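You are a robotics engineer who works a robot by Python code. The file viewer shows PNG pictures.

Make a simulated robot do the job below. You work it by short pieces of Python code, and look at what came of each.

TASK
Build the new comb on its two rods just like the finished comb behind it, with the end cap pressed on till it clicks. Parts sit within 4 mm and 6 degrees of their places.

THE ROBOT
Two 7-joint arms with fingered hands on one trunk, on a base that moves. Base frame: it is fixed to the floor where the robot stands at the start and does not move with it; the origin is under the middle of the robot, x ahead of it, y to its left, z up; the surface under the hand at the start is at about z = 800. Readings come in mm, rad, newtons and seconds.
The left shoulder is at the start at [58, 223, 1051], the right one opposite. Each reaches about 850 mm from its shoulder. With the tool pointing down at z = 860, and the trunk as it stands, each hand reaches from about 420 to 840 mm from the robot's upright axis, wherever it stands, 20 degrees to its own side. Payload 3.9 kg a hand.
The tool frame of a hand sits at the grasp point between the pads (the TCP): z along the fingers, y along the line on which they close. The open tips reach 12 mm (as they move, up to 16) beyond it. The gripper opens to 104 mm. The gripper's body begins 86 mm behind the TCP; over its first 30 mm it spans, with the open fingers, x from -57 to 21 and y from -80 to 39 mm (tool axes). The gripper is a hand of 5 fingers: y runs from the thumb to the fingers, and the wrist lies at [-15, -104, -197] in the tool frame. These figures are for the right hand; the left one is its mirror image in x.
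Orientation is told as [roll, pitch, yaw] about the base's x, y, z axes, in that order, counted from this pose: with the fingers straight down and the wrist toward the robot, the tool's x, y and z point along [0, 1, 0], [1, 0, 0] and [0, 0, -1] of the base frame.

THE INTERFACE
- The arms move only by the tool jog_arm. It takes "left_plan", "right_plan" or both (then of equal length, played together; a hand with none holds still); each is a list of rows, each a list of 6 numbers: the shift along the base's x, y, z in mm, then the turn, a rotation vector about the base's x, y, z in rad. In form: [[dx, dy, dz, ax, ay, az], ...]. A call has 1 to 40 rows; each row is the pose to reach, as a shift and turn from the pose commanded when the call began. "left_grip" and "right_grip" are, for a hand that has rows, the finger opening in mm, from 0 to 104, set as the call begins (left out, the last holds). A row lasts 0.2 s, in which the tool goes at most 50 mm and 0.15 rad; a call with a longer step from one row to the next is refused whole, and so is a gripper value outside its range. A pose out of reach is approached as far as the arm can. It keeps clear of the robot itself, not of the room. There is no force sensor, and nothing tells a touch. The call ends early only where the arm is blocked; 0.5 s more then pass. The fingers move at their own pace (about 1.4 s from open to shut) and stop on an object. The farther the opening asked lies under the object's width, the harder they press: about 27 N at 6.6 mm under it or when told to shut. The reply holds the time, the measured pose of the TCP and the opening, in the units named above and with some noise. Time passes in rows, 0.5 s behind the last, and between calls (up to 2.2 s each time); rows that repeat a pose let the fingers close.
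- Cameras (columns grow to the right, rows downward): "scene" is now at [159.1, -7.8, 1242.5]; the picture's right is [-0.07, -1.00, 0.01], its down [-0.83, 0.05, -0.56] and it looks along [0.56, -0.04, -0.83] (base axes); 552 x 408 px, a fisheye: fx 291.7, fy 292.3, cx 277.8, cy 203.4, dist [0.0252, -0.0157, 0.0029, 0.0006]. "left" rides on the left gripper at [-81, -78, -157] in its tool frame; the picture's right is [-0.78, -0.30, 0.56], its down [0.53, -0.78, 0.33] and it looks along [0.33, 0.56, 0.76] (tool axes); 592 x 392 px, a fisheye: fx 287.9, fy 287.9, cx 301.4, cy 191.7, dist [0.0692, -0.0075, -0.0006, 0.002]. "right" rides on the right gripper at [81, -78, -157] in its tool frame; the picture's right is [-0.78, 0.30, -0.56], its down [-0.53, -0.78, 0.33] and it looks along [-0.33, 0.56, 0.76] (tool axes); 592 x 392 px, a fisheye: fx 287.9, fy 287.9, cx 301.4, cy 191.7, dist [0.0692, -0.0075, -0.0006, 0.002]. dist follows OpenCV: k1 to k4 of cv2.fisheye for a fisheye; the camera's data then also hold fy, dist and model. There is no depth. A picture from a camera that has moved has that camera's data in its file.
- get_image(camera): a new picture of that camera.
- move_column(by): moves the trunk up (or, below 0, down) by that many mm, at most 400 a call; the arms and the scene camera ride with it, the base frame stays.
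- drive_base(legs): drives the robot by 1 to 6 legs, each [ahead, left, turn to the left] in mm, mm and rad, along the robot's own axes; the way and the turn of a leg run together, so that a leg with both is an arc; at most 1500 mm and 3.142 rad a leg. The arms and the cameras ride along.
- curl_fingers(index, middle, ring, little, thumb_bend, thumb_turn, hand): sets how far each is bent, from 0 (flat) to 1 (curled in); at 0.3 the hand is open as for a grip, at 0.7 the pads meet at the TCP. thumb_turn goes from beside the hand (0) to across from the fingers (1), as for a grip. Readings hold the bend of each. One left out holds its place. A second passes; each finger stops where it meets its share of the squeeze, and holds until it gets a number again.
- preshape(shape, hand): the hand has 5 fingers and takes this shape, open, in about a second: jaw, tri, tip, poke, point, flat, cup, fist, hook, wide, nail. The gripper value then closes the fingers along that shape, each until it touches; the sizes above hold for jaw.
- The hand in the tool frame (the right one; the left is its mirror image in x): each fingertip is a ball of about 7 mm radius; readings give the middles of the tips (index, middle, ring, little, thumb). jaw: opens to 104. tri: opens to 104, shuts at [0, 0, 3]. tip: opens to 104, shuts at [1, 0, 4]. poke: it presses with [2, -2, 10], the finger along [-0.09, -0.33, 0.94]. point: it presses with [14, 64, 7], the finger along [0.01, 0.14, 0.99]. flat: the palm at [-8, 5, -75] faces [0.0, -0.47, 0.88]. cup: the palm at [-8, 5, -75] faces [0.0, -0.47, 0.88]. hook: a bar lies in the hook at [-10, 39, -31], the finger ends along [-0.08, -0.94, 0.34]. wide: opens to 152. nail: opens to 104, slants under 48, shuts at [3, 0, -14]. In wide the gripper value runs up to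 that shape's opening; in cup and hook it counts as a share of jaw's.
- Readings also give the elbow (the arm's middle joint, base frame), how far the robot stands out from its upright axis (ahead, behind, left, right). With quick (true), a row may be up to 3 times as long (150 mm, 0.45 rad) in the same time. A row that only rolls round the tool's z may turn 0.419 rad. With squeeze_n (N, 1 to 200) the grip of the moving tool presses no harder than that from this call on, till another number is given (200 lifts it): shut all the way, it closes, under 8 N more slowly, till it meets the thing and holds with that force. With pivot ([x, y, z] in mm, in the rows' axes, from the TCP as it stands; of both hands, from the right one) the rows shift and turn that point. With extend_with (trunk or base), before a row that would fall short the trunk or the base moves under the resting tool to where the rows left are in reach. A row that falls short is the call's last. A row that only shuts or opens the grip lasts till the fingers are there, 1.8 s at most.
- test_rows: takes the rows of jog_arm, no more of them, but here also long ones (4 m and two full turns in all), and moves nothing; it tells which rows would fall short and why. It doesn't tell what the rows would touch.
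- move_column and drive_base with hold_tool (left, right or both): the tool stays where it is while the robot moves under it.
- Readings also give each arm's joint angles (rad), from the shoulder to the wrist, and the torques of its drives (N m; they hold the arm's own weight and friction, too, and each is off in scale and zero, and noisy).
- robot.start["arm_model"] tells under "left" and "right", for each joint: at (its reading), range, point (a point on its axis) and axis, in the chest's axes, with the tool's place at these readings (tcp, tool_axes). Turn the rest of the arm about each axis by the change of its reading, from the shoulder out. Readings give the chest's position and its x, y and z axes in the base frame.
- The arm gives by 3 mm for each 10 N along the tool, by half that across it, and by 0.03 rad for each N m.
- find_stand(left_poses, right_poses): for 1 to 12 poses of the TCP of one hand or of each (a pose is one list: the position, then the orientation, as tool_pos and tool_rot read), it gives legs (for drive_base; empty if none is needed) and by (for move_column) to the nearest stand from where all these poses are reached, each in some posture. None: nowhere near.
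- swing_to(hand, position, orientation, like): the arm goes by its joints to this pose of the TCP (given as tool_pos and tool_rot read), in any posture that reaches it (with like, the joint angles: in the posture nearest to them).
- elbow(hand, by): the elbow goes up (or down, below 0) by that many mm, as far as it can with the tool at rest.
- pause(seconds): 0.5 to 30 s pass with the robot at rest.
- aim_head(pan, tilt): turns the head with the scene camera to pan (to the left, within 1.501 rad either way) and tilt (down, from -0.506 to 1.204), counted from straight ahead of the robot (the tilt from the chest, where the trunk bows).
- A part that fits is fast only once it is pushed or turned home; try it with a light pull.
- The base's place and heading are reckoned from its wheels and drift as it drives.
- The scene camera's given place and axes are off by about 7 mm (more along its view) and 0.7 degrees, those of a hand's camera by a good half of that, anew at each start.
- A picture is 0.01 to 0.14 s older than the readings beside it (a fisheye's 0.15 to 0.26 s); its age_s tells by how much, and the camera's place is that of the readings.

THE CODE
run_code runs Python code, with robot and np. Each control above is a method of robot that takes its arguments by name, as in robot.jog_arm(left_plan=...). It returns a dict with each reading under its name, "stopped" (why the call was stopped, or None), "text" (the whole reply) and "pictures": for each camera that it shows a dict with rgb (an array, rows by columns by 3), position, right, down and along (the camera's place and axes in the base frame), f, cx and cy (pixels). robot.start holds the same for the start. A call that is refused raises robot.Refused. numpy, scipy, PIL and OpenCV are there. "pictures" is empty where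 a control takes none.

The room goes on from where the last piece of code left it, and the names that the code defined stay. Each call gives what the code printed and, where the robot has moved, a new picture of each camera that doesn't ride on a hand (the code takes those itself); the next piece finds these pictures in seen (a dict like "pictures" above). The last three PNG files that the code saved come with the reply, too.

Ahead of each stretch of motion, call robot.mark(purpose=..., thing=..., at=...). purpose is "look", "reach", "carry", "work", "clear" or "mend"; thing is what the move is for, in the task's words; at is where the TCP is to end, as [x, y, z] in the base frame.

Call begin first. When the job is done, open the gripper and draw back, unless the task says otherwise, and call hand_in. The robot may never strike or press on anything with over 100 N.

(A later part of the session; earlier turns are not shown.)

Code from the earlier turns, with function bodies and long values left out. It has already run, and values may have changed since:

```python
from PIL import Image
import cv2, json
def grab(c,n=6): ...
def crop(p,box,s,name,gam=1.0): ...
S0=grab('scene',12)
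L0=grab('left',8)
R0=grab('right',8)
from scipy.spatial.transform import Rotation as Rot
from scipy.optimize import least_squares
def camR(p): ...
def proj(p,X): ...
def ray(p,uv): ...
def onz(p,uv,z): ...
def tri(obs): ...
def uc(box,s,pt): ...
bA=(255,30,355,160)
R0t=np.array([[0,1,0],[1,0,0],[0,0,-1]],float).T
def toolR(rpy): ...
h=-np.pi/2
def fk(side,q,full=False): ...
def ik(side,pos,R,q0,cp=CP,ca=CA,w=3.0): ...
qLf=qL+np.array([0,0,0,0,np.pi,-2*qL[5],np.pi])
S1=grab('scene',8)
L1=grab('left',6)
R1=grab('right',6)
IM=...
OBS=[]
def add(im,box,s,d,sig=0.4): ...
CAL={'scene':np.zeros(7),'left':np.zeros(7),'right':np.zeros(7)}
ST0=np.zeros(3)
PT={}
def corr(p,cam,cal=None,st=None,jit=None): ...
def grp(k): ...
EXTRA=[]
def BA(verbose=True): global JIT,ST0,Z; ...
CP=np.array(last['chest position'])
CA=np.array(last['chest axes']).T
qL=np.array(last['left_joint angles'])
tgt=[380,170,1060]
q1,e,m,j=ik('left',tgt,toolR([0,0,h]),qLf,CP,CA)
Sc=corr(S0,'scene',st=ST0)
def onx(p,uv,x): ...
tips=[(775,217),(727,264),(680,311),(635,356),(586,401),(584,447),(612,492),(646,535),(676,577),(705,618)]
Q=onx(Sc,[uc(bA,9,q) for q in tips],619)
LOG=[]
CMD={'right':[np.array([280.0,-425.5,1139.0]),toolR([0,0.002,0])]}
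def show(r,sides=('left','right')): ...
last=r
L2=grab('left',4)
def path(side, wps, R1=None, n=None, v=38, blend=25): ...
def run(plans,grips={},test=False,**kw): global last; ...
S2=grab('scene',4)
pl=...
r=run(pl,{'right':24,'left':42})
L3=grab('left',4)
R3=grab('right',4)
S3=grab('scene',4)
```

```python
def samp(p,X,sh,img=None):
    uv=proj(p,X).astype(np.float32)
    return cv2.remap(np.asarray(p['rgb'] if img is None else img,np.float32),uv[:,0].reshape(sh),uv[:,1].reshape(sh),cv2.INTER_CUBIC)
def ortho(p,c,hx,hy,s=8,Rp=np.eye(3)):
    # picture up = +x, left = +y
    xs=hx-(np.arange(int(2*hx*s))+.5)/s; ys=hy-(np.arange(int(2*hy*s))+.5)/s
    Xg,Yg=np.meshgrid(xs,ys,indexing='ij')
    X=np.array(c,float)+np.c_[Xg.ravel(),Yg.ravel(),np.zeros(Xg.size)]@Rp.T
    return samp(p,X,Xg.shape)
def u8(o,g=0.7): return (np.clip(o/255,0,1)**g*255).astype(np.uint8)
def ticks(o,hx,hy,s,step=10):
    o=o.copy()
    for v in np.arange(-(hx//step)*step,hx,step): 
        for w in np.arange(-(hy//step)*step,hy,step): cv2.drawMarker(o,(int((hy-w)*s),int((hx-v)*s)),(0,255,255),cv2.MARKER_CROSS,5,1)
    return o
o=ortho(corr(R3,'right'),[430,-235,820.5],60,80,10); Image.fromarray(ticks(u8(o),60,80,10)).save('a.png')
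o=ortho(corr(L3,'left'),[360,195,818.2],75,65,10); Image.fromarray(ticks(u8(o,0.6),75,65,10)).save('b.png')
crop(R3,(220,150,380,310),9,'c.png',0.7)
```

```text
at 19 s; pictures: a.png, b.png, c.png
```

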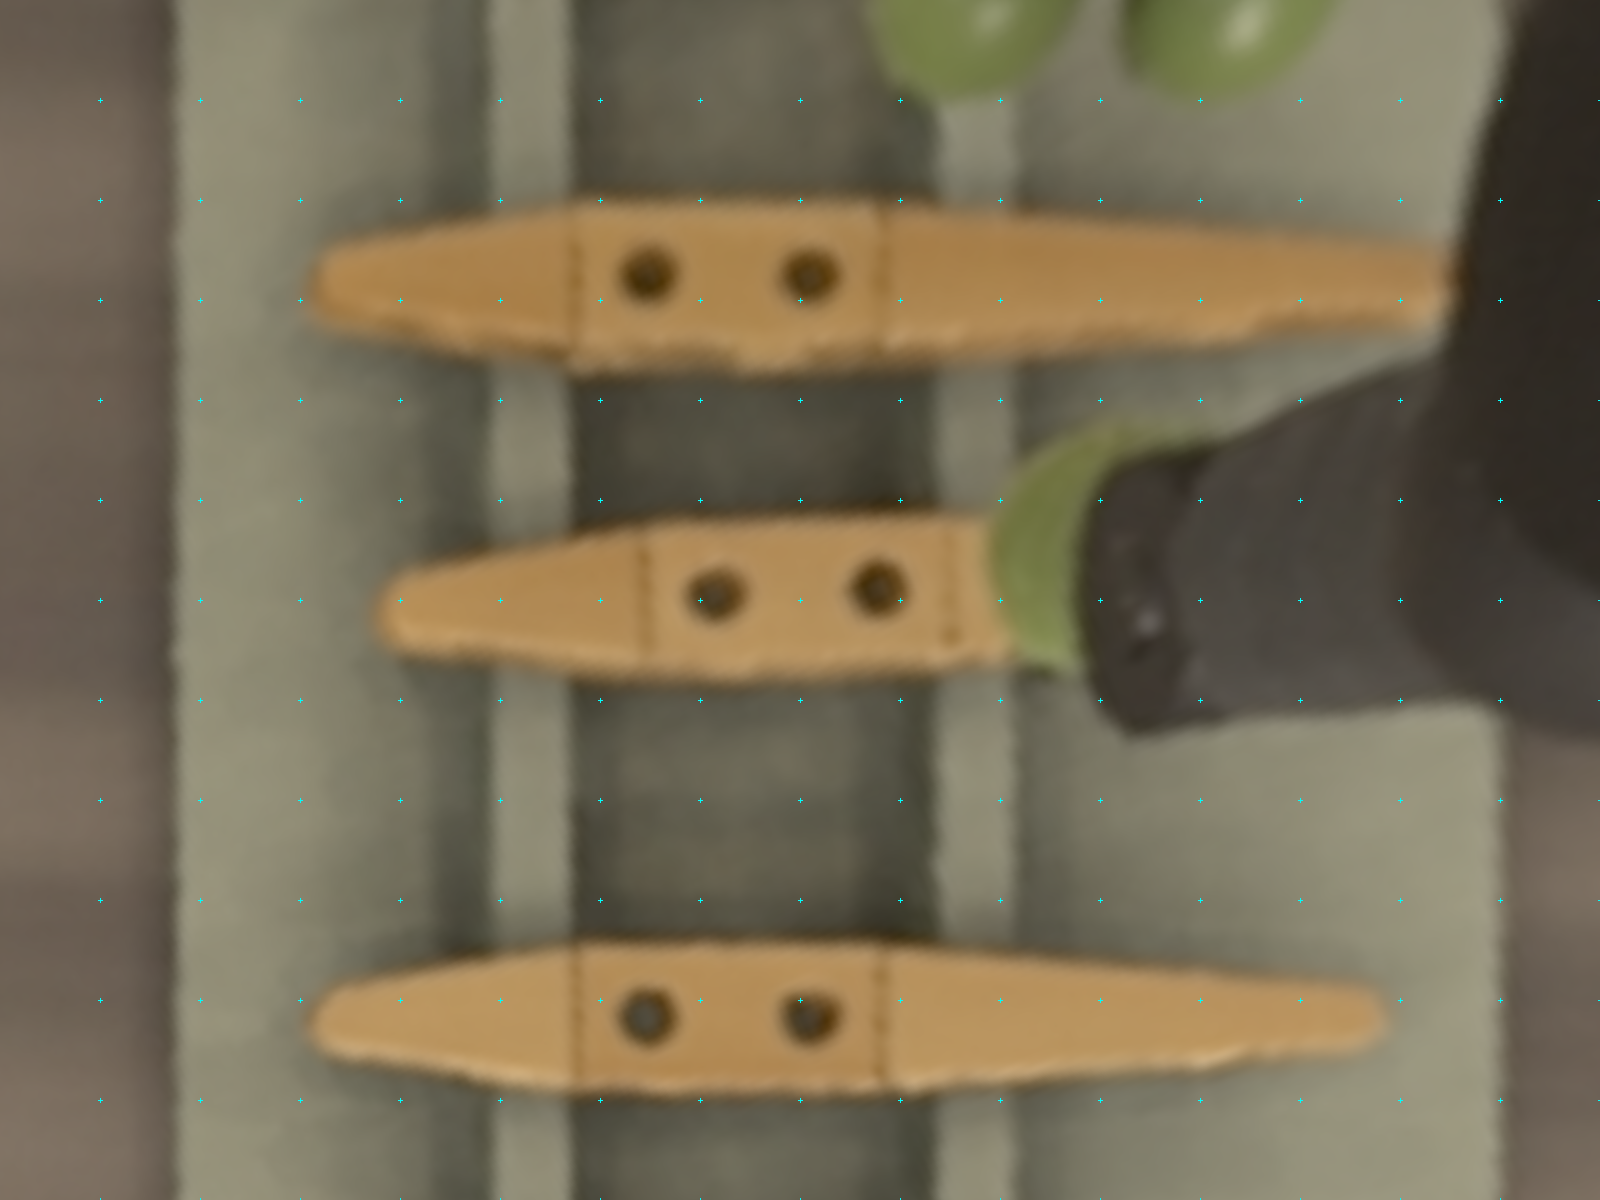

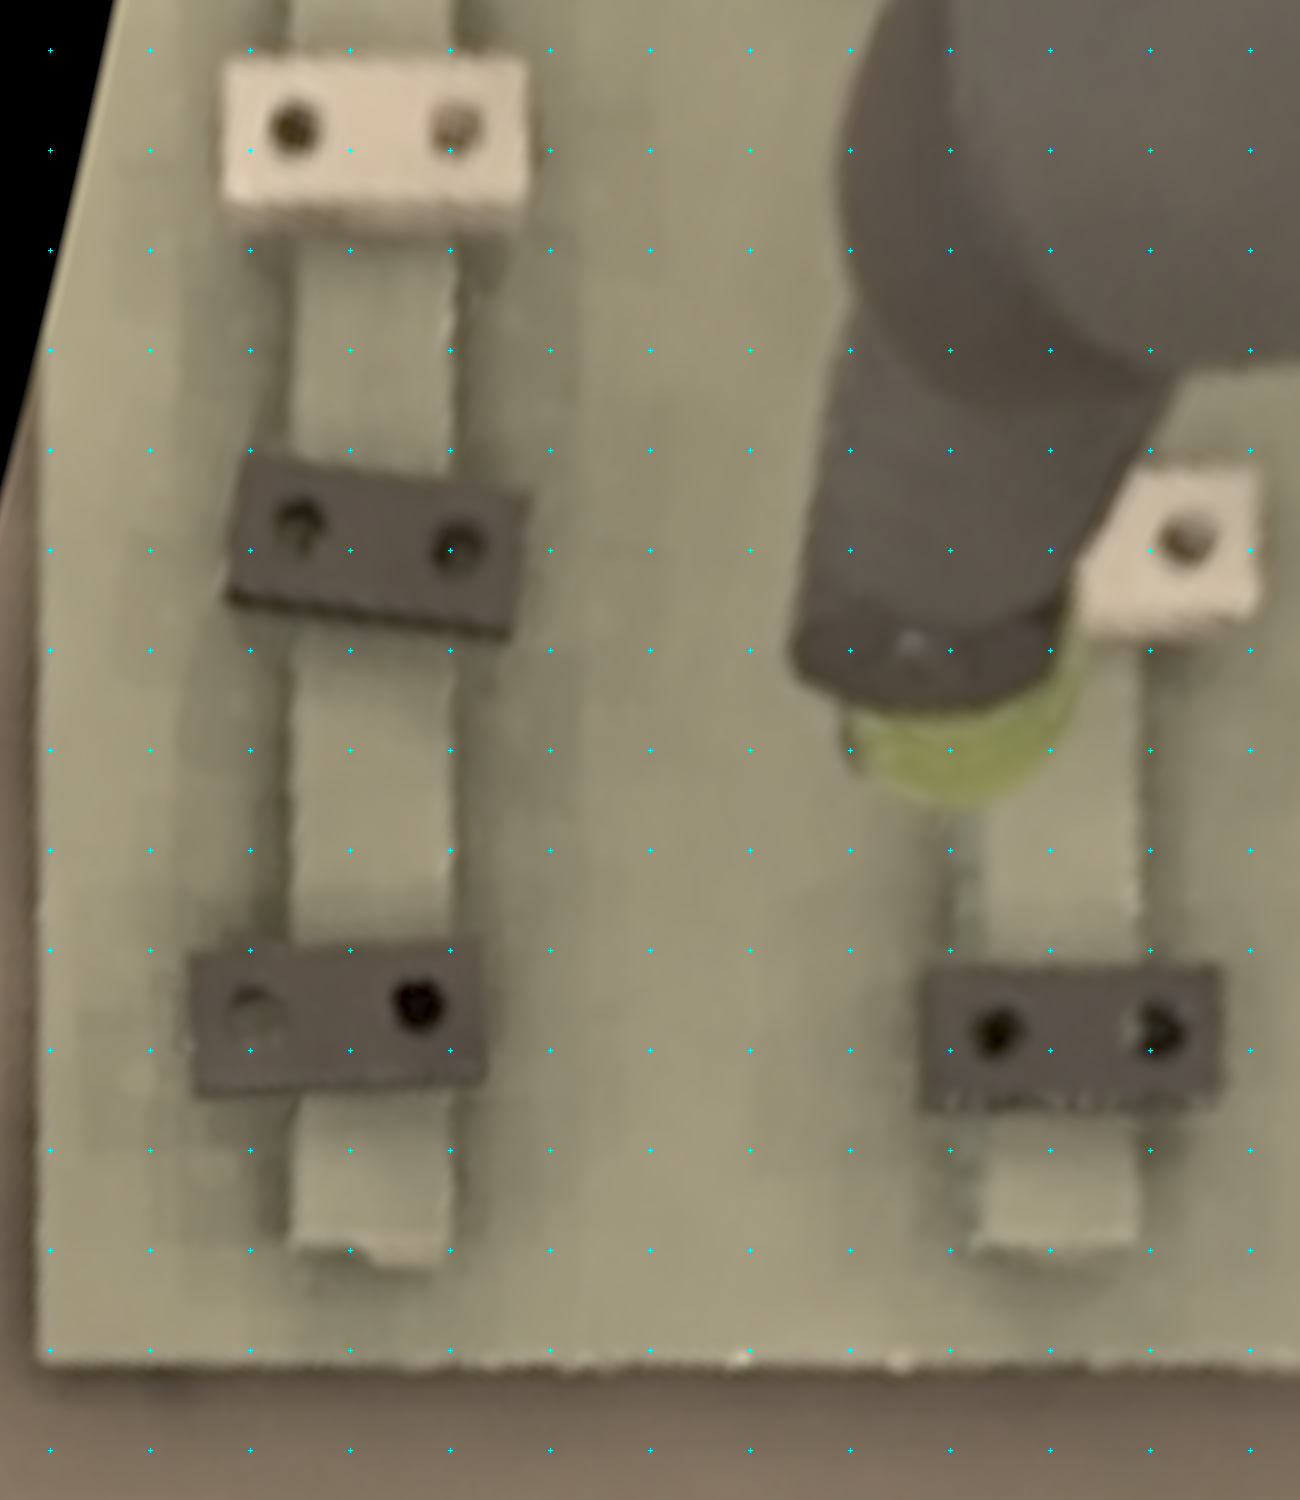

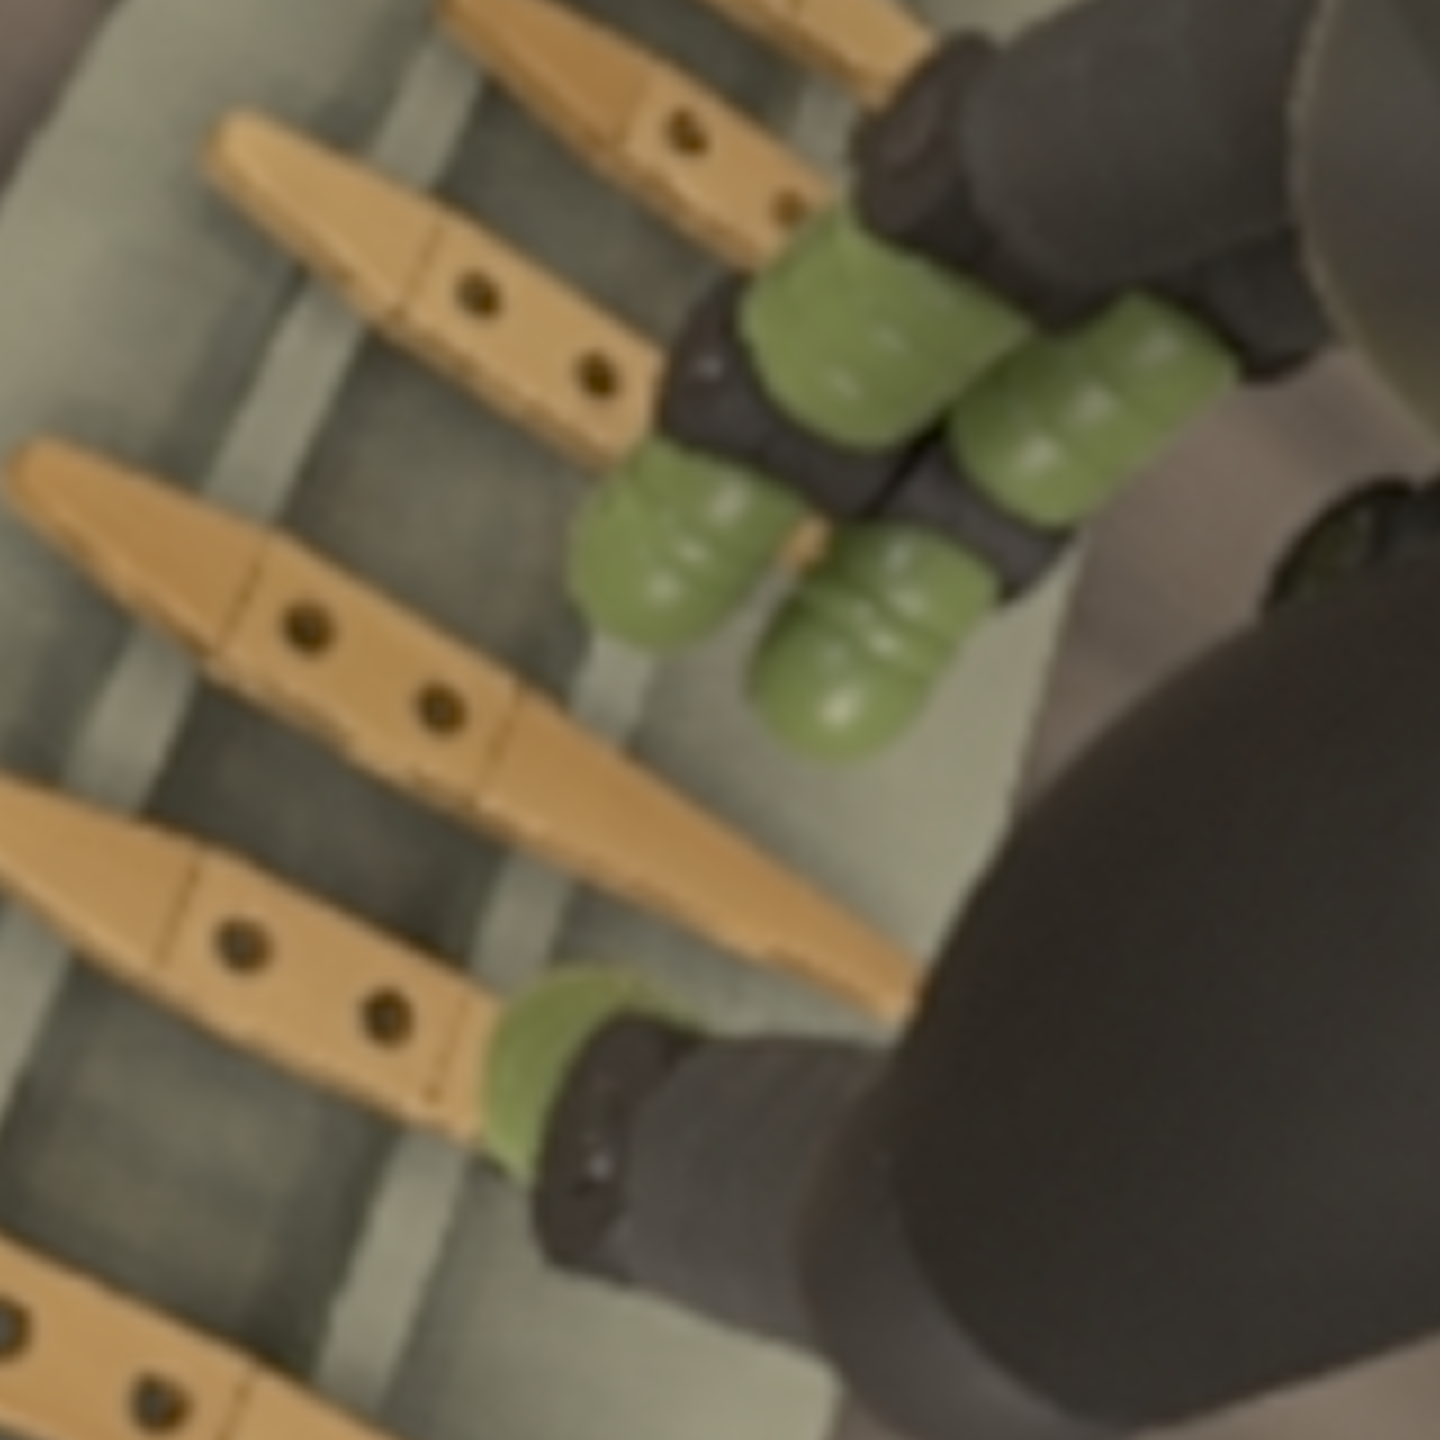

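```python
from scipy import ndimage as ndi
from scipy.optimize import minimize
def findhole(p,c,Rp=np.eye(3),rng=2.5,r0=2.7,s=8,pw=0.7):
    H=rng+5; o=np.sqrt(np.clip(ortho(p,c,H,H,s,Rp),1,255)); n=o.shape[0]
    gy=np.stack([ndi.gaussian_filter(o[...,k],2,order=(1,0)) for k in range(3)],-1); gx=np.stack([ndi.gaussian_filter(o[...,k],2,order=(0,1)) for k in range(3)],-1)
    an=np.linspace(0,2*np.pi,40,endpoint=False); ca,sa=np.cos(an),np.sin(an)
    def sc(dx,dy):
        i=(H-dx[...,None]-r0*ca)*s-.5; j=(H-dy[...,None]-r0*sa)*s-.5
        g=0
        for k in range(3):
            g=g+(ndi.map_coordinates(gy[...,k],[i,j],order=1)*ca+ndi.map_coordinates(gx[...,k],[i,j],order=1)*sa)**2
        return (g**(pw/2)).mean(-1)
    d=np.arange(-rng,rng+.01,0.1); DX,DY=np.meshgrid(d,d,indexing='ij'); S=sc(DX,DY)
    w=np.clip(S-S.max()*0.96,0,None); lab,_=ndi.label(w>0); w=w*(lab==lab.ravel()[S.argmax()])
    return np.array(c,float)+Rp@[(w*DX).sum()/w.sum(),(w*DY).sum()/w.sum(),0],S.max()
def sheet(p,Xs,name=None,Rp=np.eye(3),H=6,s=12,cols=10,labels=None,g=0.6):
    T=[]
    for i,X in enumerate(Xs):
        o=u8(ortho(p,X,H,H,s,Rp),g).copy(); cv2.circle(o,(int(H*s*16-8),int(H*s*16-8)),int(2.75*s*16),(0,255,255),1,cv2.LINE_AA,4)
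        if labels: cv2.putText(o,labels[i],(2,12),0,0.45,(255,0,0),1)
        T.append(o)
    while len(T)%cols: T.append(T[0]*0)
    o=np.vstack([np.hstack(T[i:i+cols]) for i in range(0,len(T),cols)])
    if name: Image.fromarray(o).save(name)
    return o
def auto(n,p,cam,keys,sig=0.3,rng=3):
    IM[n]=(p,cam,1); q=corr(p,cam); Xs=[]
    for k in keys:
        X,sc=findhole(q,PT[k],rng=rng); Xs.append(X); OBS.append((n,k,proj(q,X)[0],sig))
    return sheet(q,Xs,labels=keys)
o1=auto('R3',R3,'right',['t0a','t1a','t1b','t2a','t2b','t3a','t3b','t4a','t4b','t5a','t5b','t6a','t7a','t7b','t8a','t8b','t9a','t9b'])
o2=auto('L3',L3,'left',['A0a','A0b','A1a','A1b','A2a','A2b','A3a','A3b','A4a','A4b','B0a','B0b','B1b'],rng=2)
o3=auto('L2',L2,'left',['A0b','A1a','A2a','A2b','B1a','B1b','B0b','A4a'],sig=0.45,rng=2)
Image.fromarray(np.vstack([o1,o2,o3])).save('a.png')
a=crop(L3,(95,70,145,120),14,None); b=crop(L3,(275,185,345,235),14,None,0.7)
c=crop(L2,(265,120,315,170),14,None); d=crop(L3,(150,40,220,90),14,None,0.7)
Image.fromarray(np.vstack([np.hstack([a,b]),np.hstack([c,d])])).save('b.png')
crop(L3,(190,10,450,370),4,'c.png',0.7)
```

```text
at 19 s; pictures: a.png, b.png, c.png
```

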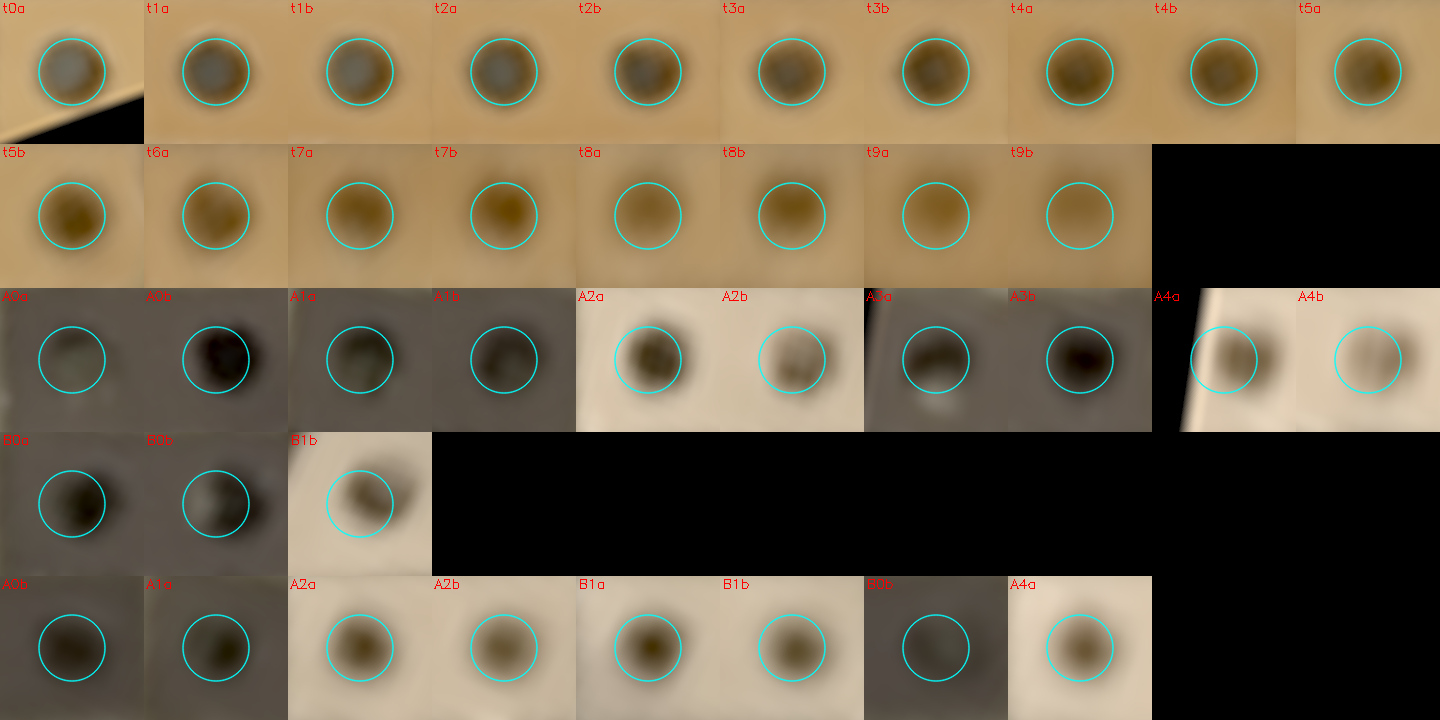

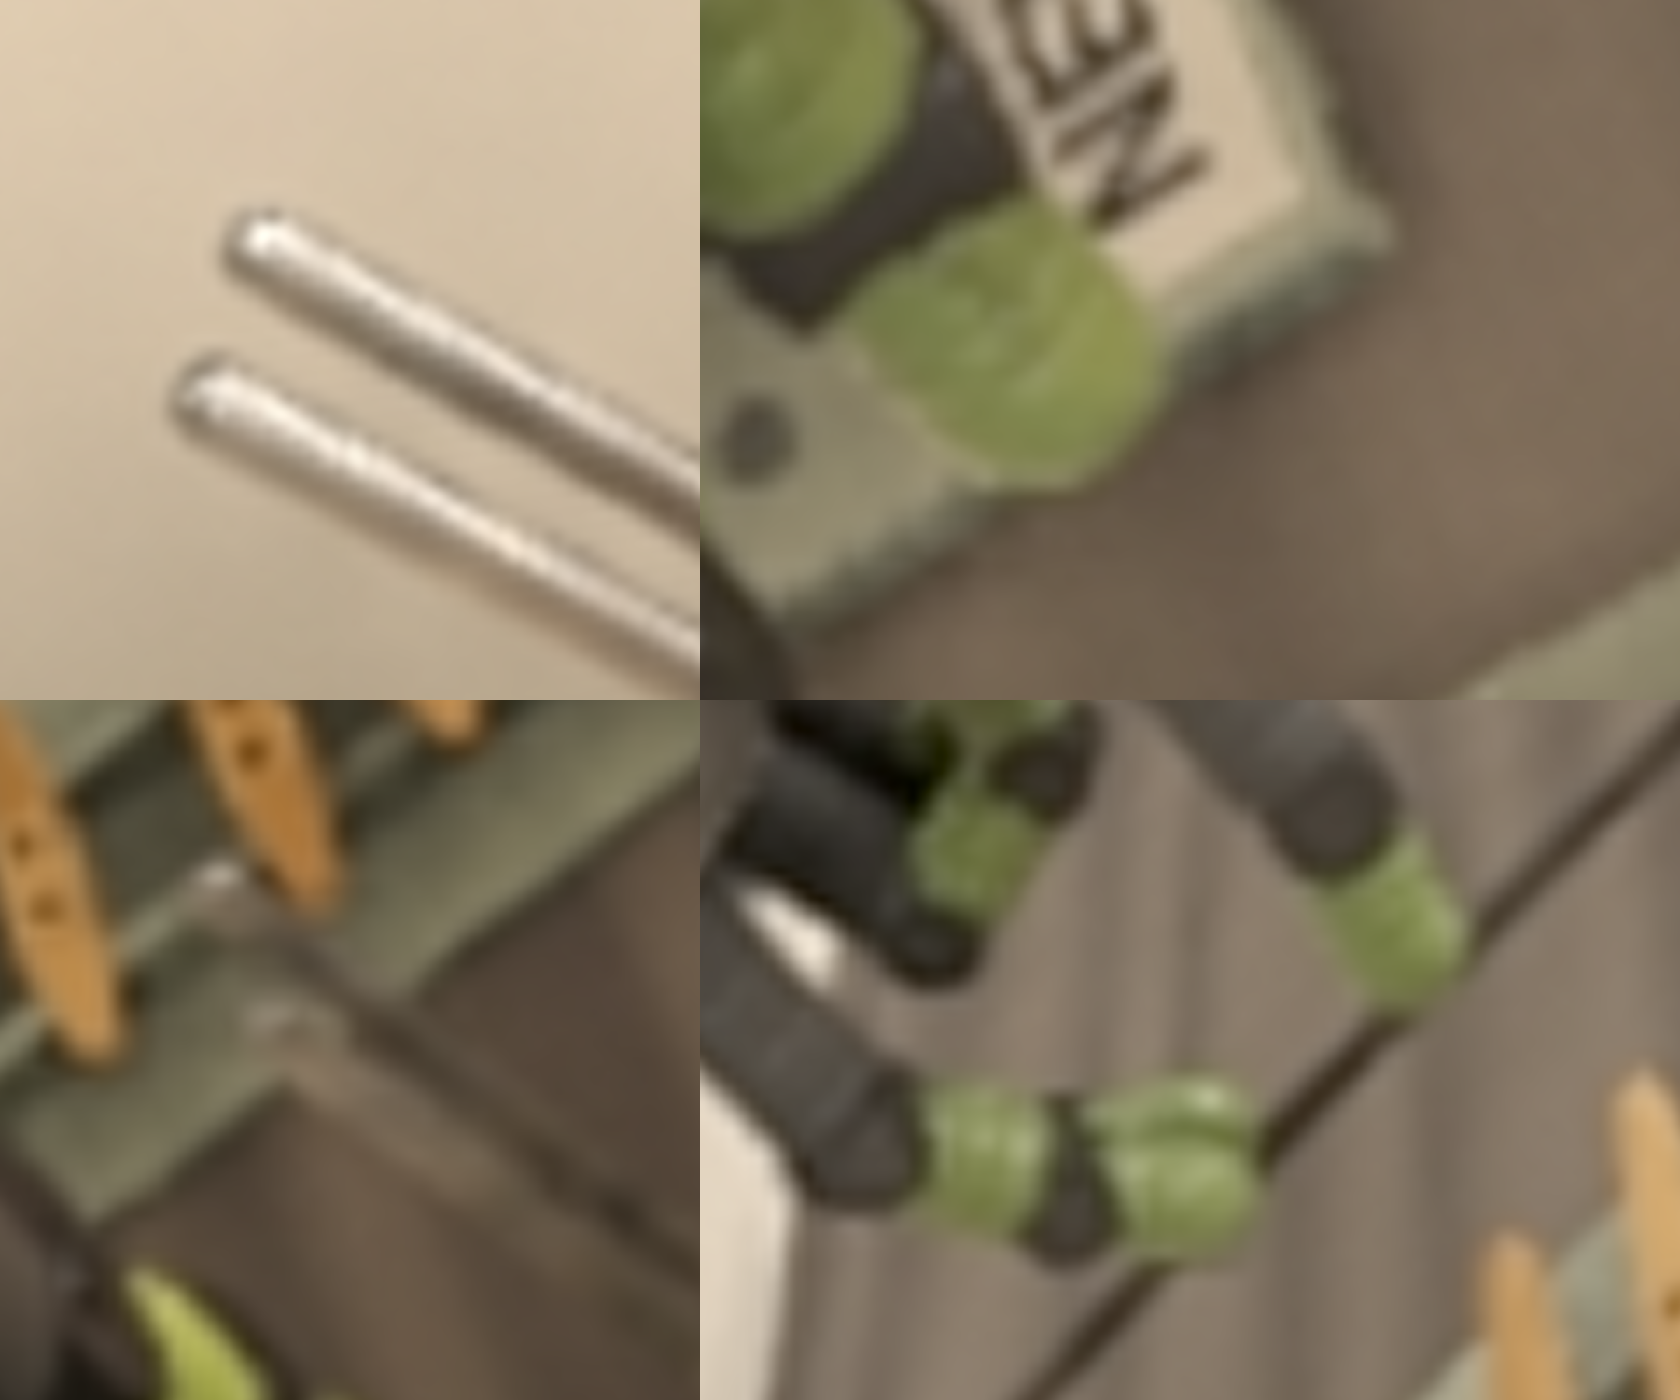

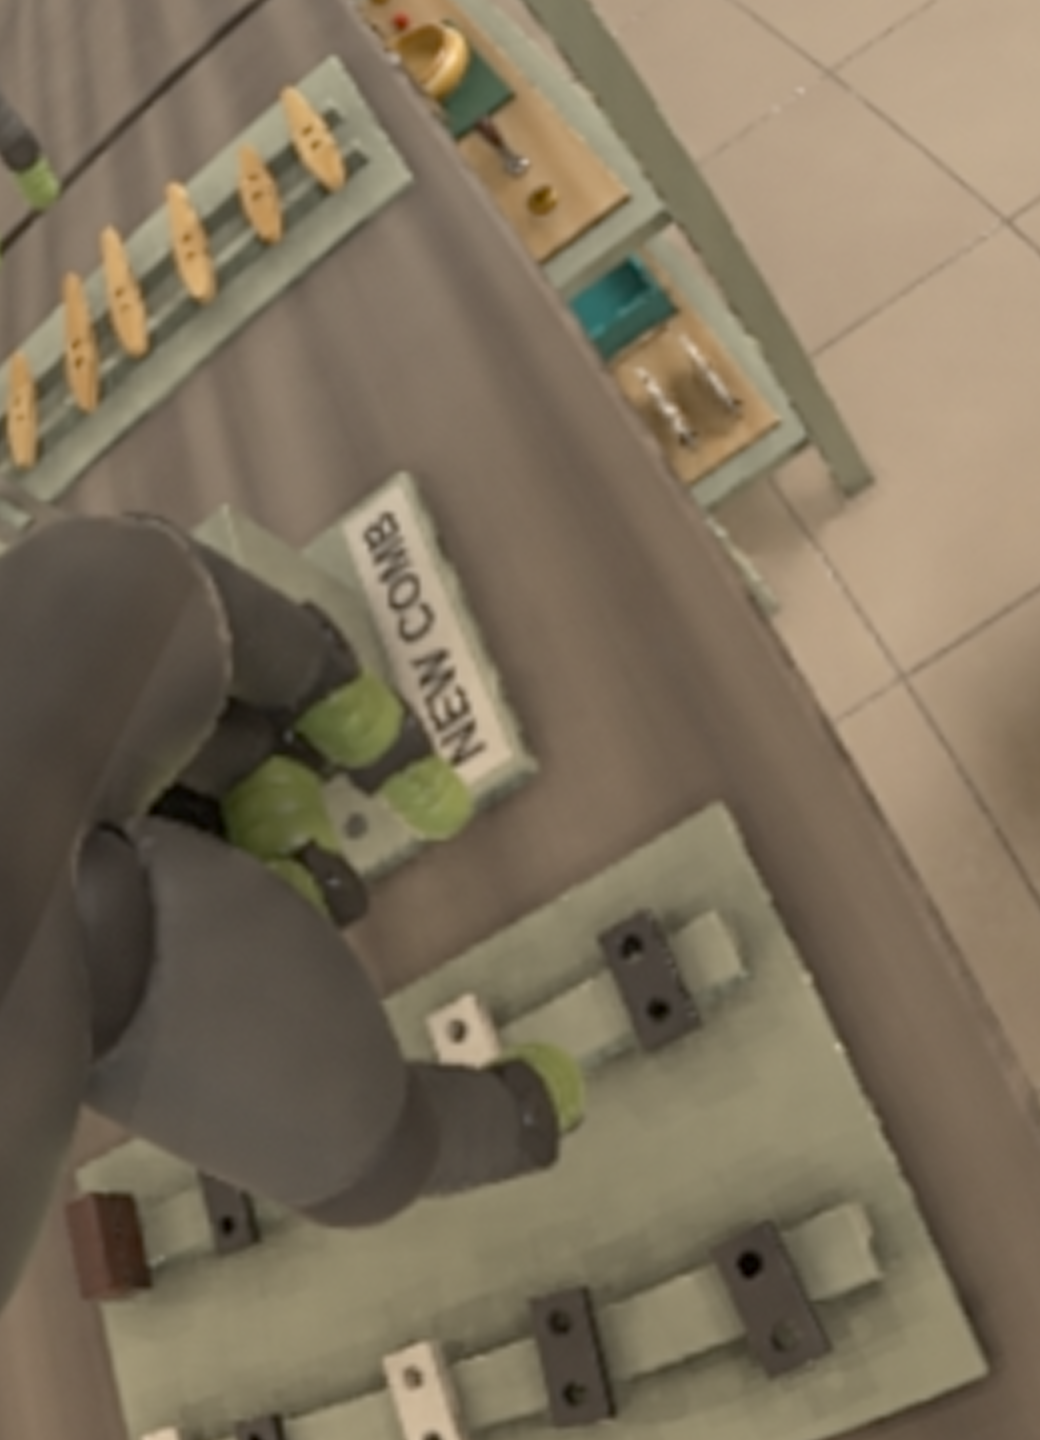

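```python
OBS[:]=[o for o in OBS if o[0] not in('L3','L2')]
o2=auto('L3',L3,'left',['A0b','A1a','A1b','A2a','A2b','A3b','A4b','B0a','B0b','B1b'],rng=4,sig=0.35)
o3=auto('L2',L2,'left',['A0b','A2a','A2b','B1a','B1b','A4a'],sig=0.45,rng=4)
Image.fromarray(np.vstack([o2,o3])).save('a.png')
print(proj(corr(L3,'left'),[PT['rodA'],PT['rodB']]),uc((95,70),14,(212,395)),uc((95,70),14,(265,245)))
add('L3',(95,70),14,{'rodA':(212,395),'rodB':(265,245)},0.3)
add('L2',(265,120),14,{'rodA':(277,335),'rodB':(222,197)},0.7)
add('L3',(190,10),4,{'kNR':(722,802),'kNL':(988,1368),'kTNL':(412,178),'kTNR':(333,55),'nSL':(355,826),'nNR':(405,472)},0.5)
add('R3',(0,0),2.5,{'nfSR':(599,160),'nfSL':(444,51),'nfFR':(640,152),'kTFL':(710,181),'nFR':(104,361),'nSR':(23,395)},0.6)
# tool frame from camera data
TC={}
def logtc(side,r,p):
    R=toolR(r[side+'_tool_rot']); LOG.append((side,R.T@(p['position']-r[side+'_tool_pos']),R.T@camR(p)))
def updtc():
    for s in('left','right'):
        TC[s]=(np.mean([l[1] for l in LOG if l[0]==s],0),Rot.from_matrix([l[2] for l in LOG if l[0]==s]).mean().as_matrix())
def tool(p,side):
    R=camR(p)@TC[side][1].T; return p['position']-R@TC[side][0],R
logtc('left',robot.start,L0);logtc('right',robot.start,R0);logtc('left',last,L3);logtc('right',last,R3)
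logtc('left',{'left_tool_rot':[0,.003,-.001],'left_tool_pos':[461.7,33.6,1123.3]},L1);logtc('left',{'left_tool_rot':[0,.003,-.001],'left_tool_pos':[461.1,32.6,1123.8]},L1)
logtc('right',{'right_tool_rot':[.002,.002,0],'right_tool_pos':[281,-425.8,1138.3]},R1);logtc('right',{'right_tool_rot':[.002,.002,0],'right_tool_pos':[279.6,-425,1139.3]},R1)
logtc('left',{'left_tool_rot':[0,.003,-1.571],'left_tool_pos':[380.5,170.2,1060.8]},L2)
for l in LOG: print(l[0],l[1])
updtc(); print(TC); print(tool(L3,'left')[0],tool(R3,'right')[0])
FT=[] # (img,cam,ownerimg,owner,tip,uv,sig)
FT.append((R3,'right',R3,'right',[8.8,19.1,4.0],uc((220,150),9,(655,565)),0.6))
FT.append((R3,'right',R3,'right',[-8.2,19.1,4.7],uc((220,150),9,(838,674)),0.6))
FT.append((L3,'left',L3,'left',[0.5,27.7,4.5],uc((275,185),14,(335,365)),0.6))
FT.append((L3,'left',R3,'right',[8.8,19.1,4.0],uc((150,40),14,(495,495)),0.6))
def ftres(cal,P=None,ix=None):
    out=[]
    for p,cam,po,ow,tip,uv,sg in FT:
        t,R=tool(po,ow); out.append((proj(corr(p,cam,cal[cam]),t+R@tip)[0]-uv)/sg)
    return np.concatenate(out)
print('before',ftres(CAL)*0.6)
BA(); print('no tips',ftres(CAL)*0.6)
EXTRA[:]=[ftres]; BA(); print(ftres(CAL)*0.6)
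for k in ['rodA','rodB','t3a','t3b','t4a','t4b','B0a','B0b']: print(k,PT[k])
```

```text
[[108.52  98.37]
 [112.17  87.03]] [109.68  97.75] [113.46  87.04]
left [ -81.28  -78.39 -157.57]
right [  81.7   -77.21 -157.15]
left [ -82.06  -78.56 -158.04]
right [  82.02  -77.62 -157.68]
left [ -81.58  -80.49 -157.66]
left [ -80.58  -79.89 -157.16]
right [  81.71  -79.62 -157.38]
right [  80.91  -78.21 -156.38]
left [ -82.22  -78.85 -156.66]
{'left': (array([ -81.54,  -79.24, -157.42]), array([[-0.78,  0.53,  0.34],
       [-0.29, -0.78,  0.56],
       [ 0.56,  0.33,  0.76]])), 'right': (array([  81.59,  -78.16, -157.15]), array([[-0.78, -0.54, -0.33],
       [ 0.3 , -0.78,  0.56],
       [-0.56,  0.33,  0.76]]))}
[331.57 155.53 890.71] [ 429.27 -232.93  892.43]
before [ 1.36  2.47 -0.49  2.7   0.81  0.25  0.21 -0.97]
scene [  4.65   3.89  -2.    -4.61   0.36 -14.11  -1.77] sd [1.43 1.68 2.63 1.89 2.28 2.1  2.92]
left [-2.43 -0.4  -4.35 -3.35 -4.93 -0.81  0.2 ] sd [1.47 0.98 2.09 1.55 1.7  1.89 2.26]
right [ 0.08  1.31  7.08 -4.6   1.19  5.96  0.49] sd [1.43 1.1  2.07 2.08 1.47 1.68 2.29]
st [-2.75 -0.51 -0.55] {'cap': (np.float64(1027.6), np.float64(2.7)), 'plate': (np.float64(811.6), np.float64(2.6)), 'rb': (np.float64(906.3), np.float64(2.7)), 'rod': (np.float64(1016.4), np.float64(2.5)), 'screw': (np.float64(812.5), np.float64(2.6)), 'spacer': (np.float64(822.5), np.float64(2.5)), 'tooth': (np.float64(823.4), np.float64(2.5)), 'tray': (np.float64(807.5), np.float64(2.6))}
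S0 rms 0.44 worst A1a 0.95 jit [ 0.08  0.03  0.05  0.11 -0.47  0.12]
L0 rms 0.32 worst B3a 0.76 jit [-0.16 -0.12  0.02 -0.47  0.57  0.04]
R0 rms 0.21 worst kTNL 0.42 jit [ 0.05  0.08  0.07  0.37 -0.25 -0.07]
S1 rms 0.41 worst kFL 0.78 jit [-0.09 -0.04 -0.06 -0.13  0.5  -0.1 ]
L1 rms 0.31 worst B2b 0.72 jit [ 0.17  0.13 -0.06  0.32 -0.38  0.12]
R1 rms 0.23 worst nSR 0.51 jit [-0.02 -0.06 -0.03 -0.32  0.15 -0.03]
R3 rms 0.28 worst nfFR 0.98 jit [-0.03 -0.02 -0.04 -0.03  0.09  0.04]
L3 rms 0.23 worst kTNR 0.54 jit [-0.04  0.11  0.    0.18  0.03 -0.07]
L2 rms 0.4 worst rodA 0.72 jit [ 0.04 -0.1   0.05 -0.3  -0.16 -0.05]
no tips [ 2.    1.65  0.31  1.99  1.15  0.46  1.52 -0.38]
scene [  4.53   4.53  -2.28  -5.21   1.55 -13.36  -1.92] sd [1.28 1.03 1.81 1.87 2.11 1.51 2.95]
left [-1.96 -0.16 -3.99 -2.49 -3.83  0.06 -0.48] sd [0.55 0.5  1.12 1.24 1.44 1.24 2.11]
right [ 0.42  2.34  7.58 -5.74  1.1   6.62 -0.19] sd [0.44 0.45 1.03 1.8  1.46 1.24 2.21]
st [-2.67 -0.67 -0.59] {'cap': (np.float64(1027.0), np.float64(1.2)), 'plate': (np.float64(810.6), np.float64(1.1)), 'rb': (np.float64(905.4), np.float64(1.2)), 'rod': (np.float64(1015.7), np.float64(0.7)), 'screw': (np.float64(811.5), np.float64(0.9)), 'spacer': (np.float64(821.3), np.float64(0.9)), 'tooth': (np.float64(822.6), np.float64(0.8)), 'tray': (np.float64(806.5), np.float64(0.9))}
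S0 rms 0.44 worst A1a 0.97 jit [ 0.09  0.03  0.06  0.12 -0.49  0.13]
L0 rms 0.32 worst B3a 0.75 jit [-0.16 -0.12  0.03 -0.46  0.55  0.03]
R0 rms 0.21 worst kTNL 0.4 jit [ 0.04  0.08  0.07  0.36 -0.24 -0.05]
S1 rms 0.41 worst kFL 0.72 jit [-0.09 -0.04 -0.06 -0.14  0.53 -0.11]
L1 rms 0.29 worst B2b 0.68 jit [ 0.15  0.11 -0.04  0.29 -0.33  0.13]
R1 rms 0.24 worst nSR 0.54 jit [-0.03 -0.07 -0.03 -0.37  0.17 -0.03]
R3 rms 0.29 worst nfFR 1.0 jit [-0.03  0.04 -0.08  0.08  0.11  0.06]
L3 rms 0.22 worst nNR 0.45 jit [-0.06  0.09 -0.02  0.15  0.1  -0.05]
L2 rms 0.48 worst rodA 0.85 jit [ 0.09 -0.14  0.07 -0.44 -0.32 -0.04]
[ 1.52 -0.15 -0.11  0.26  0.21  0.41  0.88 -0.16]
rodA [ 389.38   32.87 1015.69]
rodB [ 389.3    16.87 1015.69]
t3a [ 428.59 -226.38  822.58]
t3b [ 429.08 -242.39  822.58]
t4a [ 460.   -219.63  822.58]
t4b [ 459.92 -235.65  822.58]
B0a [329.91 161.94 821.33]
B0b [329.94 145.94 821.33]
at 19 s; pictures: a.png
```

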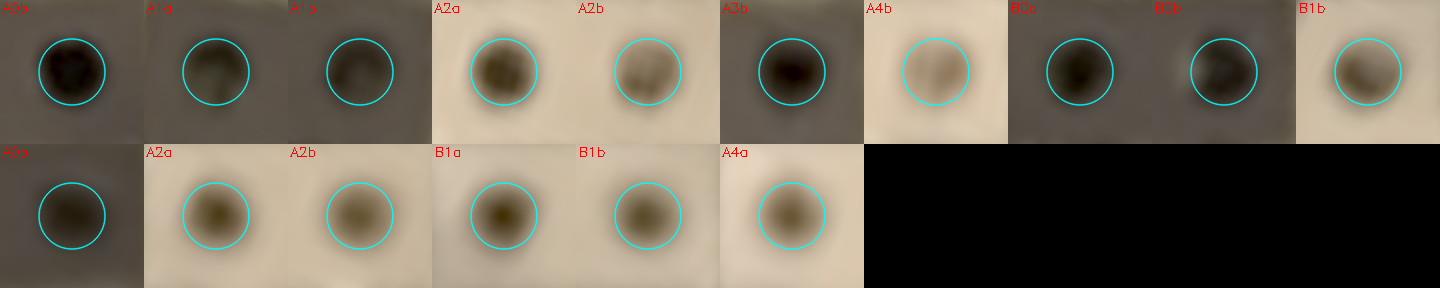

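```python
import inspect
def relres(n):
    p,cam,s=IM[n]; ob=[o for o in OBS if o[0]==n]; X=np.array([PT[o[1]] for o in ob]); uv=np.array([o[2] for o in ob]); sg=np.array([o[3] for o in ob])
    f=lambda j: np.r_[((proj(corr(p,cam,None,ST0 if s==0 else None,j),X)-uv)/sg[:,None]).ravel(),j/[1,1,1,3,3,3]]
    s_=least_squares(f,np.zeros(6)); return s_.x,np.sqrt(np.diag(np.linalg.inv(s_.jac.T@s_.jac)))
for n in IM: print(n,*relres(n))
for nm,p,s in [('L0',L0,'left'),('L1',L1,'left'),('L2',L2,'left'),('L3',L3,'left'),('R0',R0,'right'),('R1',R1,'right'),('R3',R3,'right')]:
    t,R=tool(p,s); print(nm,t,Rot.from_matrix(R@R0t.T).as_euler('xyz')*1000)
# image shift of the robot's own base and of the table between scene pictures
def shift(a,b,box):
    x0,y0,x1,y1=box; A=a['rgb'][y0:y1,x0:x1].mean(2).astype(np.float32); B=b['rgb'][y0:y1,x0:x1].mean(2).astype(np.float32)
    w=np.eye(2,3,dtype=np.float32); cv2.findTransformECC(A,B,w,cv2.MOTION_TRANSLATION,(3,100,1e-6),None,1); return w[:,2]
print('base S0-S1',shift(S0,S1,(190,340,350,405)))
for a,b in[(S1,S2),(S1,S3)]:
    print(shift(a,b,(205,140,285,210)),proj(corr(b,'scene'),PT['nSR'])-proj(corr(a,'scene'),PT['nSR']), shift(a,b,(265,15,335,125)),proj(corr(b,'scene'),[620,-80,930])-proj(corr(a,'scene'),[620,-80,930]))
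```

```text
S0 [-0.01 -0.11 -0.02  0.42 -0.92  0.29] [0.51 0.57 0.44 0.96 1.15 0.73]
L0 [-0.31 -0.27  0.24 -0.35  0.57  0.47] [0.68 0.57 0.33 1.1  1.46 0.71]
R0 [-0.03  0.01  0.5   0.64 -0.07 -0.67] [0.73 0.79 0.66 1.66 1.48 1.09]
S1 [-0.41 -0.09  0.1  -0.62  0.92  0.23] [0.7  0.75 0.69 1.3  1.39 1.24]
L1 [ 0.45  0.34 -0.18 -0.13  0.13  0.15] [0.49 0.43 0.28 0.87 1.07 0.56]
R1 [-0.01  0.04  0.19 -1.15  0.26  0.45] [0.68 0.73 0.77 1.47 1.39 1.05]
R3 [-0.06  0.08 -0.21 -0.22 -0.09  0.21] [0.3  0.45 0.29 1.79 1.26 0.65]
L3 [-0.    0.24  0.01  0.02  0.33 -0.59] [0.3  0.36 0.41 1.33 1.42 0.92]
L2 [-0.02 -0.31  0.37 -0.71 -1.    0.06] [0.71 0.78 0.64 1.89 1.71 1.99]
L0 [ 572.17   35.01 1123.74] [ 0.92  0.27 -0.96]
L1 [ 460.41   33.66 1123.58] [ 0.56  3.18 -0.89]
L2 [ 379.7   169.97 1059.9 ] [   -0.78     3.99 -1571.08]
L3 [331.57 155.53 890.71] [   -1.26     3.37 -1569.18]
R0 [ 390.6  -425.51 1139.13] [ 1.1   1.66 -0.01]
R1 [ 279.52 -425.58 1138.47] [ 2.62  2.19 -0.06]
R3 [ 429.27 -232.93  892.43] [-0.33  1.96  0.12]
base S0-S1 [-0.01 -0.04]
[0.53 0.44] [[0.42 0.62]] [0.29 0.91] [[0.34 0.95]]
[ 0.69 -0.49] [[ 0.77 -0.53]] [ 0.95 -0.67] [[ 0.83 -0.71]]
at 19 s; pictures: none, as the robot has not moved
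```

```python
ERR=[]
def sync(side,p):
    # take the measured place as the base of the next move
    t,R=tool(p,side); ERR.append((side,t,t-CMD[side][0])); print(side,'at',t,'err',t-CMD[side][0],'rot err',Rot.from_matrix(R@CMD[side][1].T).as_rotvec()*1000)
    CMD[side][0]=t.copy(); return t,R
sync('right',R3); sync('left',L3)
def part(k):
    a,b=PT[k+'a'],PT[k+'b']; return (a+b)/2,np.arctan2(b[0]-a[0],a[1]-b[1])
c,yw=part('t3'); Rg=toolR([0,-0.05,yw]); g=c-[1.3,0,3]-Rg@[0,0,3.5]
c2,yw2=part('B0'); Rl=toolR([0,0,h+yw2]); g2=c2-[0,0,2.5]-Rl@[0,0,4]
print(g,yw,g2,yw2)
robot.mark(purpose='reach',thing='first tooth (longest) and first dark spacer',at=[float(x) for x in g])
def two(side,via,end,R,n1,n2):
    a=path(side,[via],R,n=n1); p0=np.array(via,float); end=np.array(end,float)
    # first leg keeps its speed, second eases out
    s=CMD[side][0]; a=[(s+(p0-s)*(i+1)/n1,a[i][1]) for i in range(n1)]
    return a+[(p0+(end-p0)*(1-(1-(i+1)/n2)**1.6),R) for i in range(n2)]
pl={'right':two('right',g+[0,0,22],g,Rg,3,4),'left':two('left',g2+[0,0,22],g2,Rl,3,4)}
r=run(pl,{'right':18.5,'left':39}); show(r)
L4=grab('left',4); R4=grab('right',4); logtc('left',r,L4); logtc('right',r,R4); updtc()
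sync('right',R4); sync('left',L4)
crop(R4,(220,170,380,310),8,'a.png',0.7); crop(L4,(240,170,400,310),8,'b.png',0.6)
```

```text
right at [ 429.27 -232.93  892.43] err [-0.73  1.07  2.43] rot err [-0.33  1.96  0.12]
left at [331.57 155.53 890.71] err [ 0.57 -0.47  0.71] rot err [3.37 1.27 1.62]
[ 427.36 -234.39  823.08] 0.030635136967800042 [329.92 153.94 822.83] 0.001963429487754982
t 20.2 stopped None
left [330.6, 154.4, 821.8] [0.0, 0.003, -1.571] gap 37.7 tips [[0.1, 26.0, 3.6], [8.7, -4.5, -47.5]] [0.3, -27.0, 3.3] q [1.531, 0.988, -1.4, 1.911, 1.883, -1.108, -0.752]
right [428.2, -235.1, 823.4] [-0.003, -0.048, 0.033] gap 18.1 tips [[9.1, 16.0, 4.6], [-9.2, 16.3, 4.9]] [-0.1, -16.7, 2.8] q [1.3, 0.997, -1.147, 2.03, -2.327, 1.307, -2.169]
right at [ 427.34 -234.71  822.37] err [-0.03 -0.32 -0.71] rot err [-3.32  2.3   1.55]
left at [329.14 153.77 821.92] err [-0.78 -0.17 -0.91] rot err [ 5.99  1.27 -2.54]
at 20 s; pictures: scene, a.png, b.png
```

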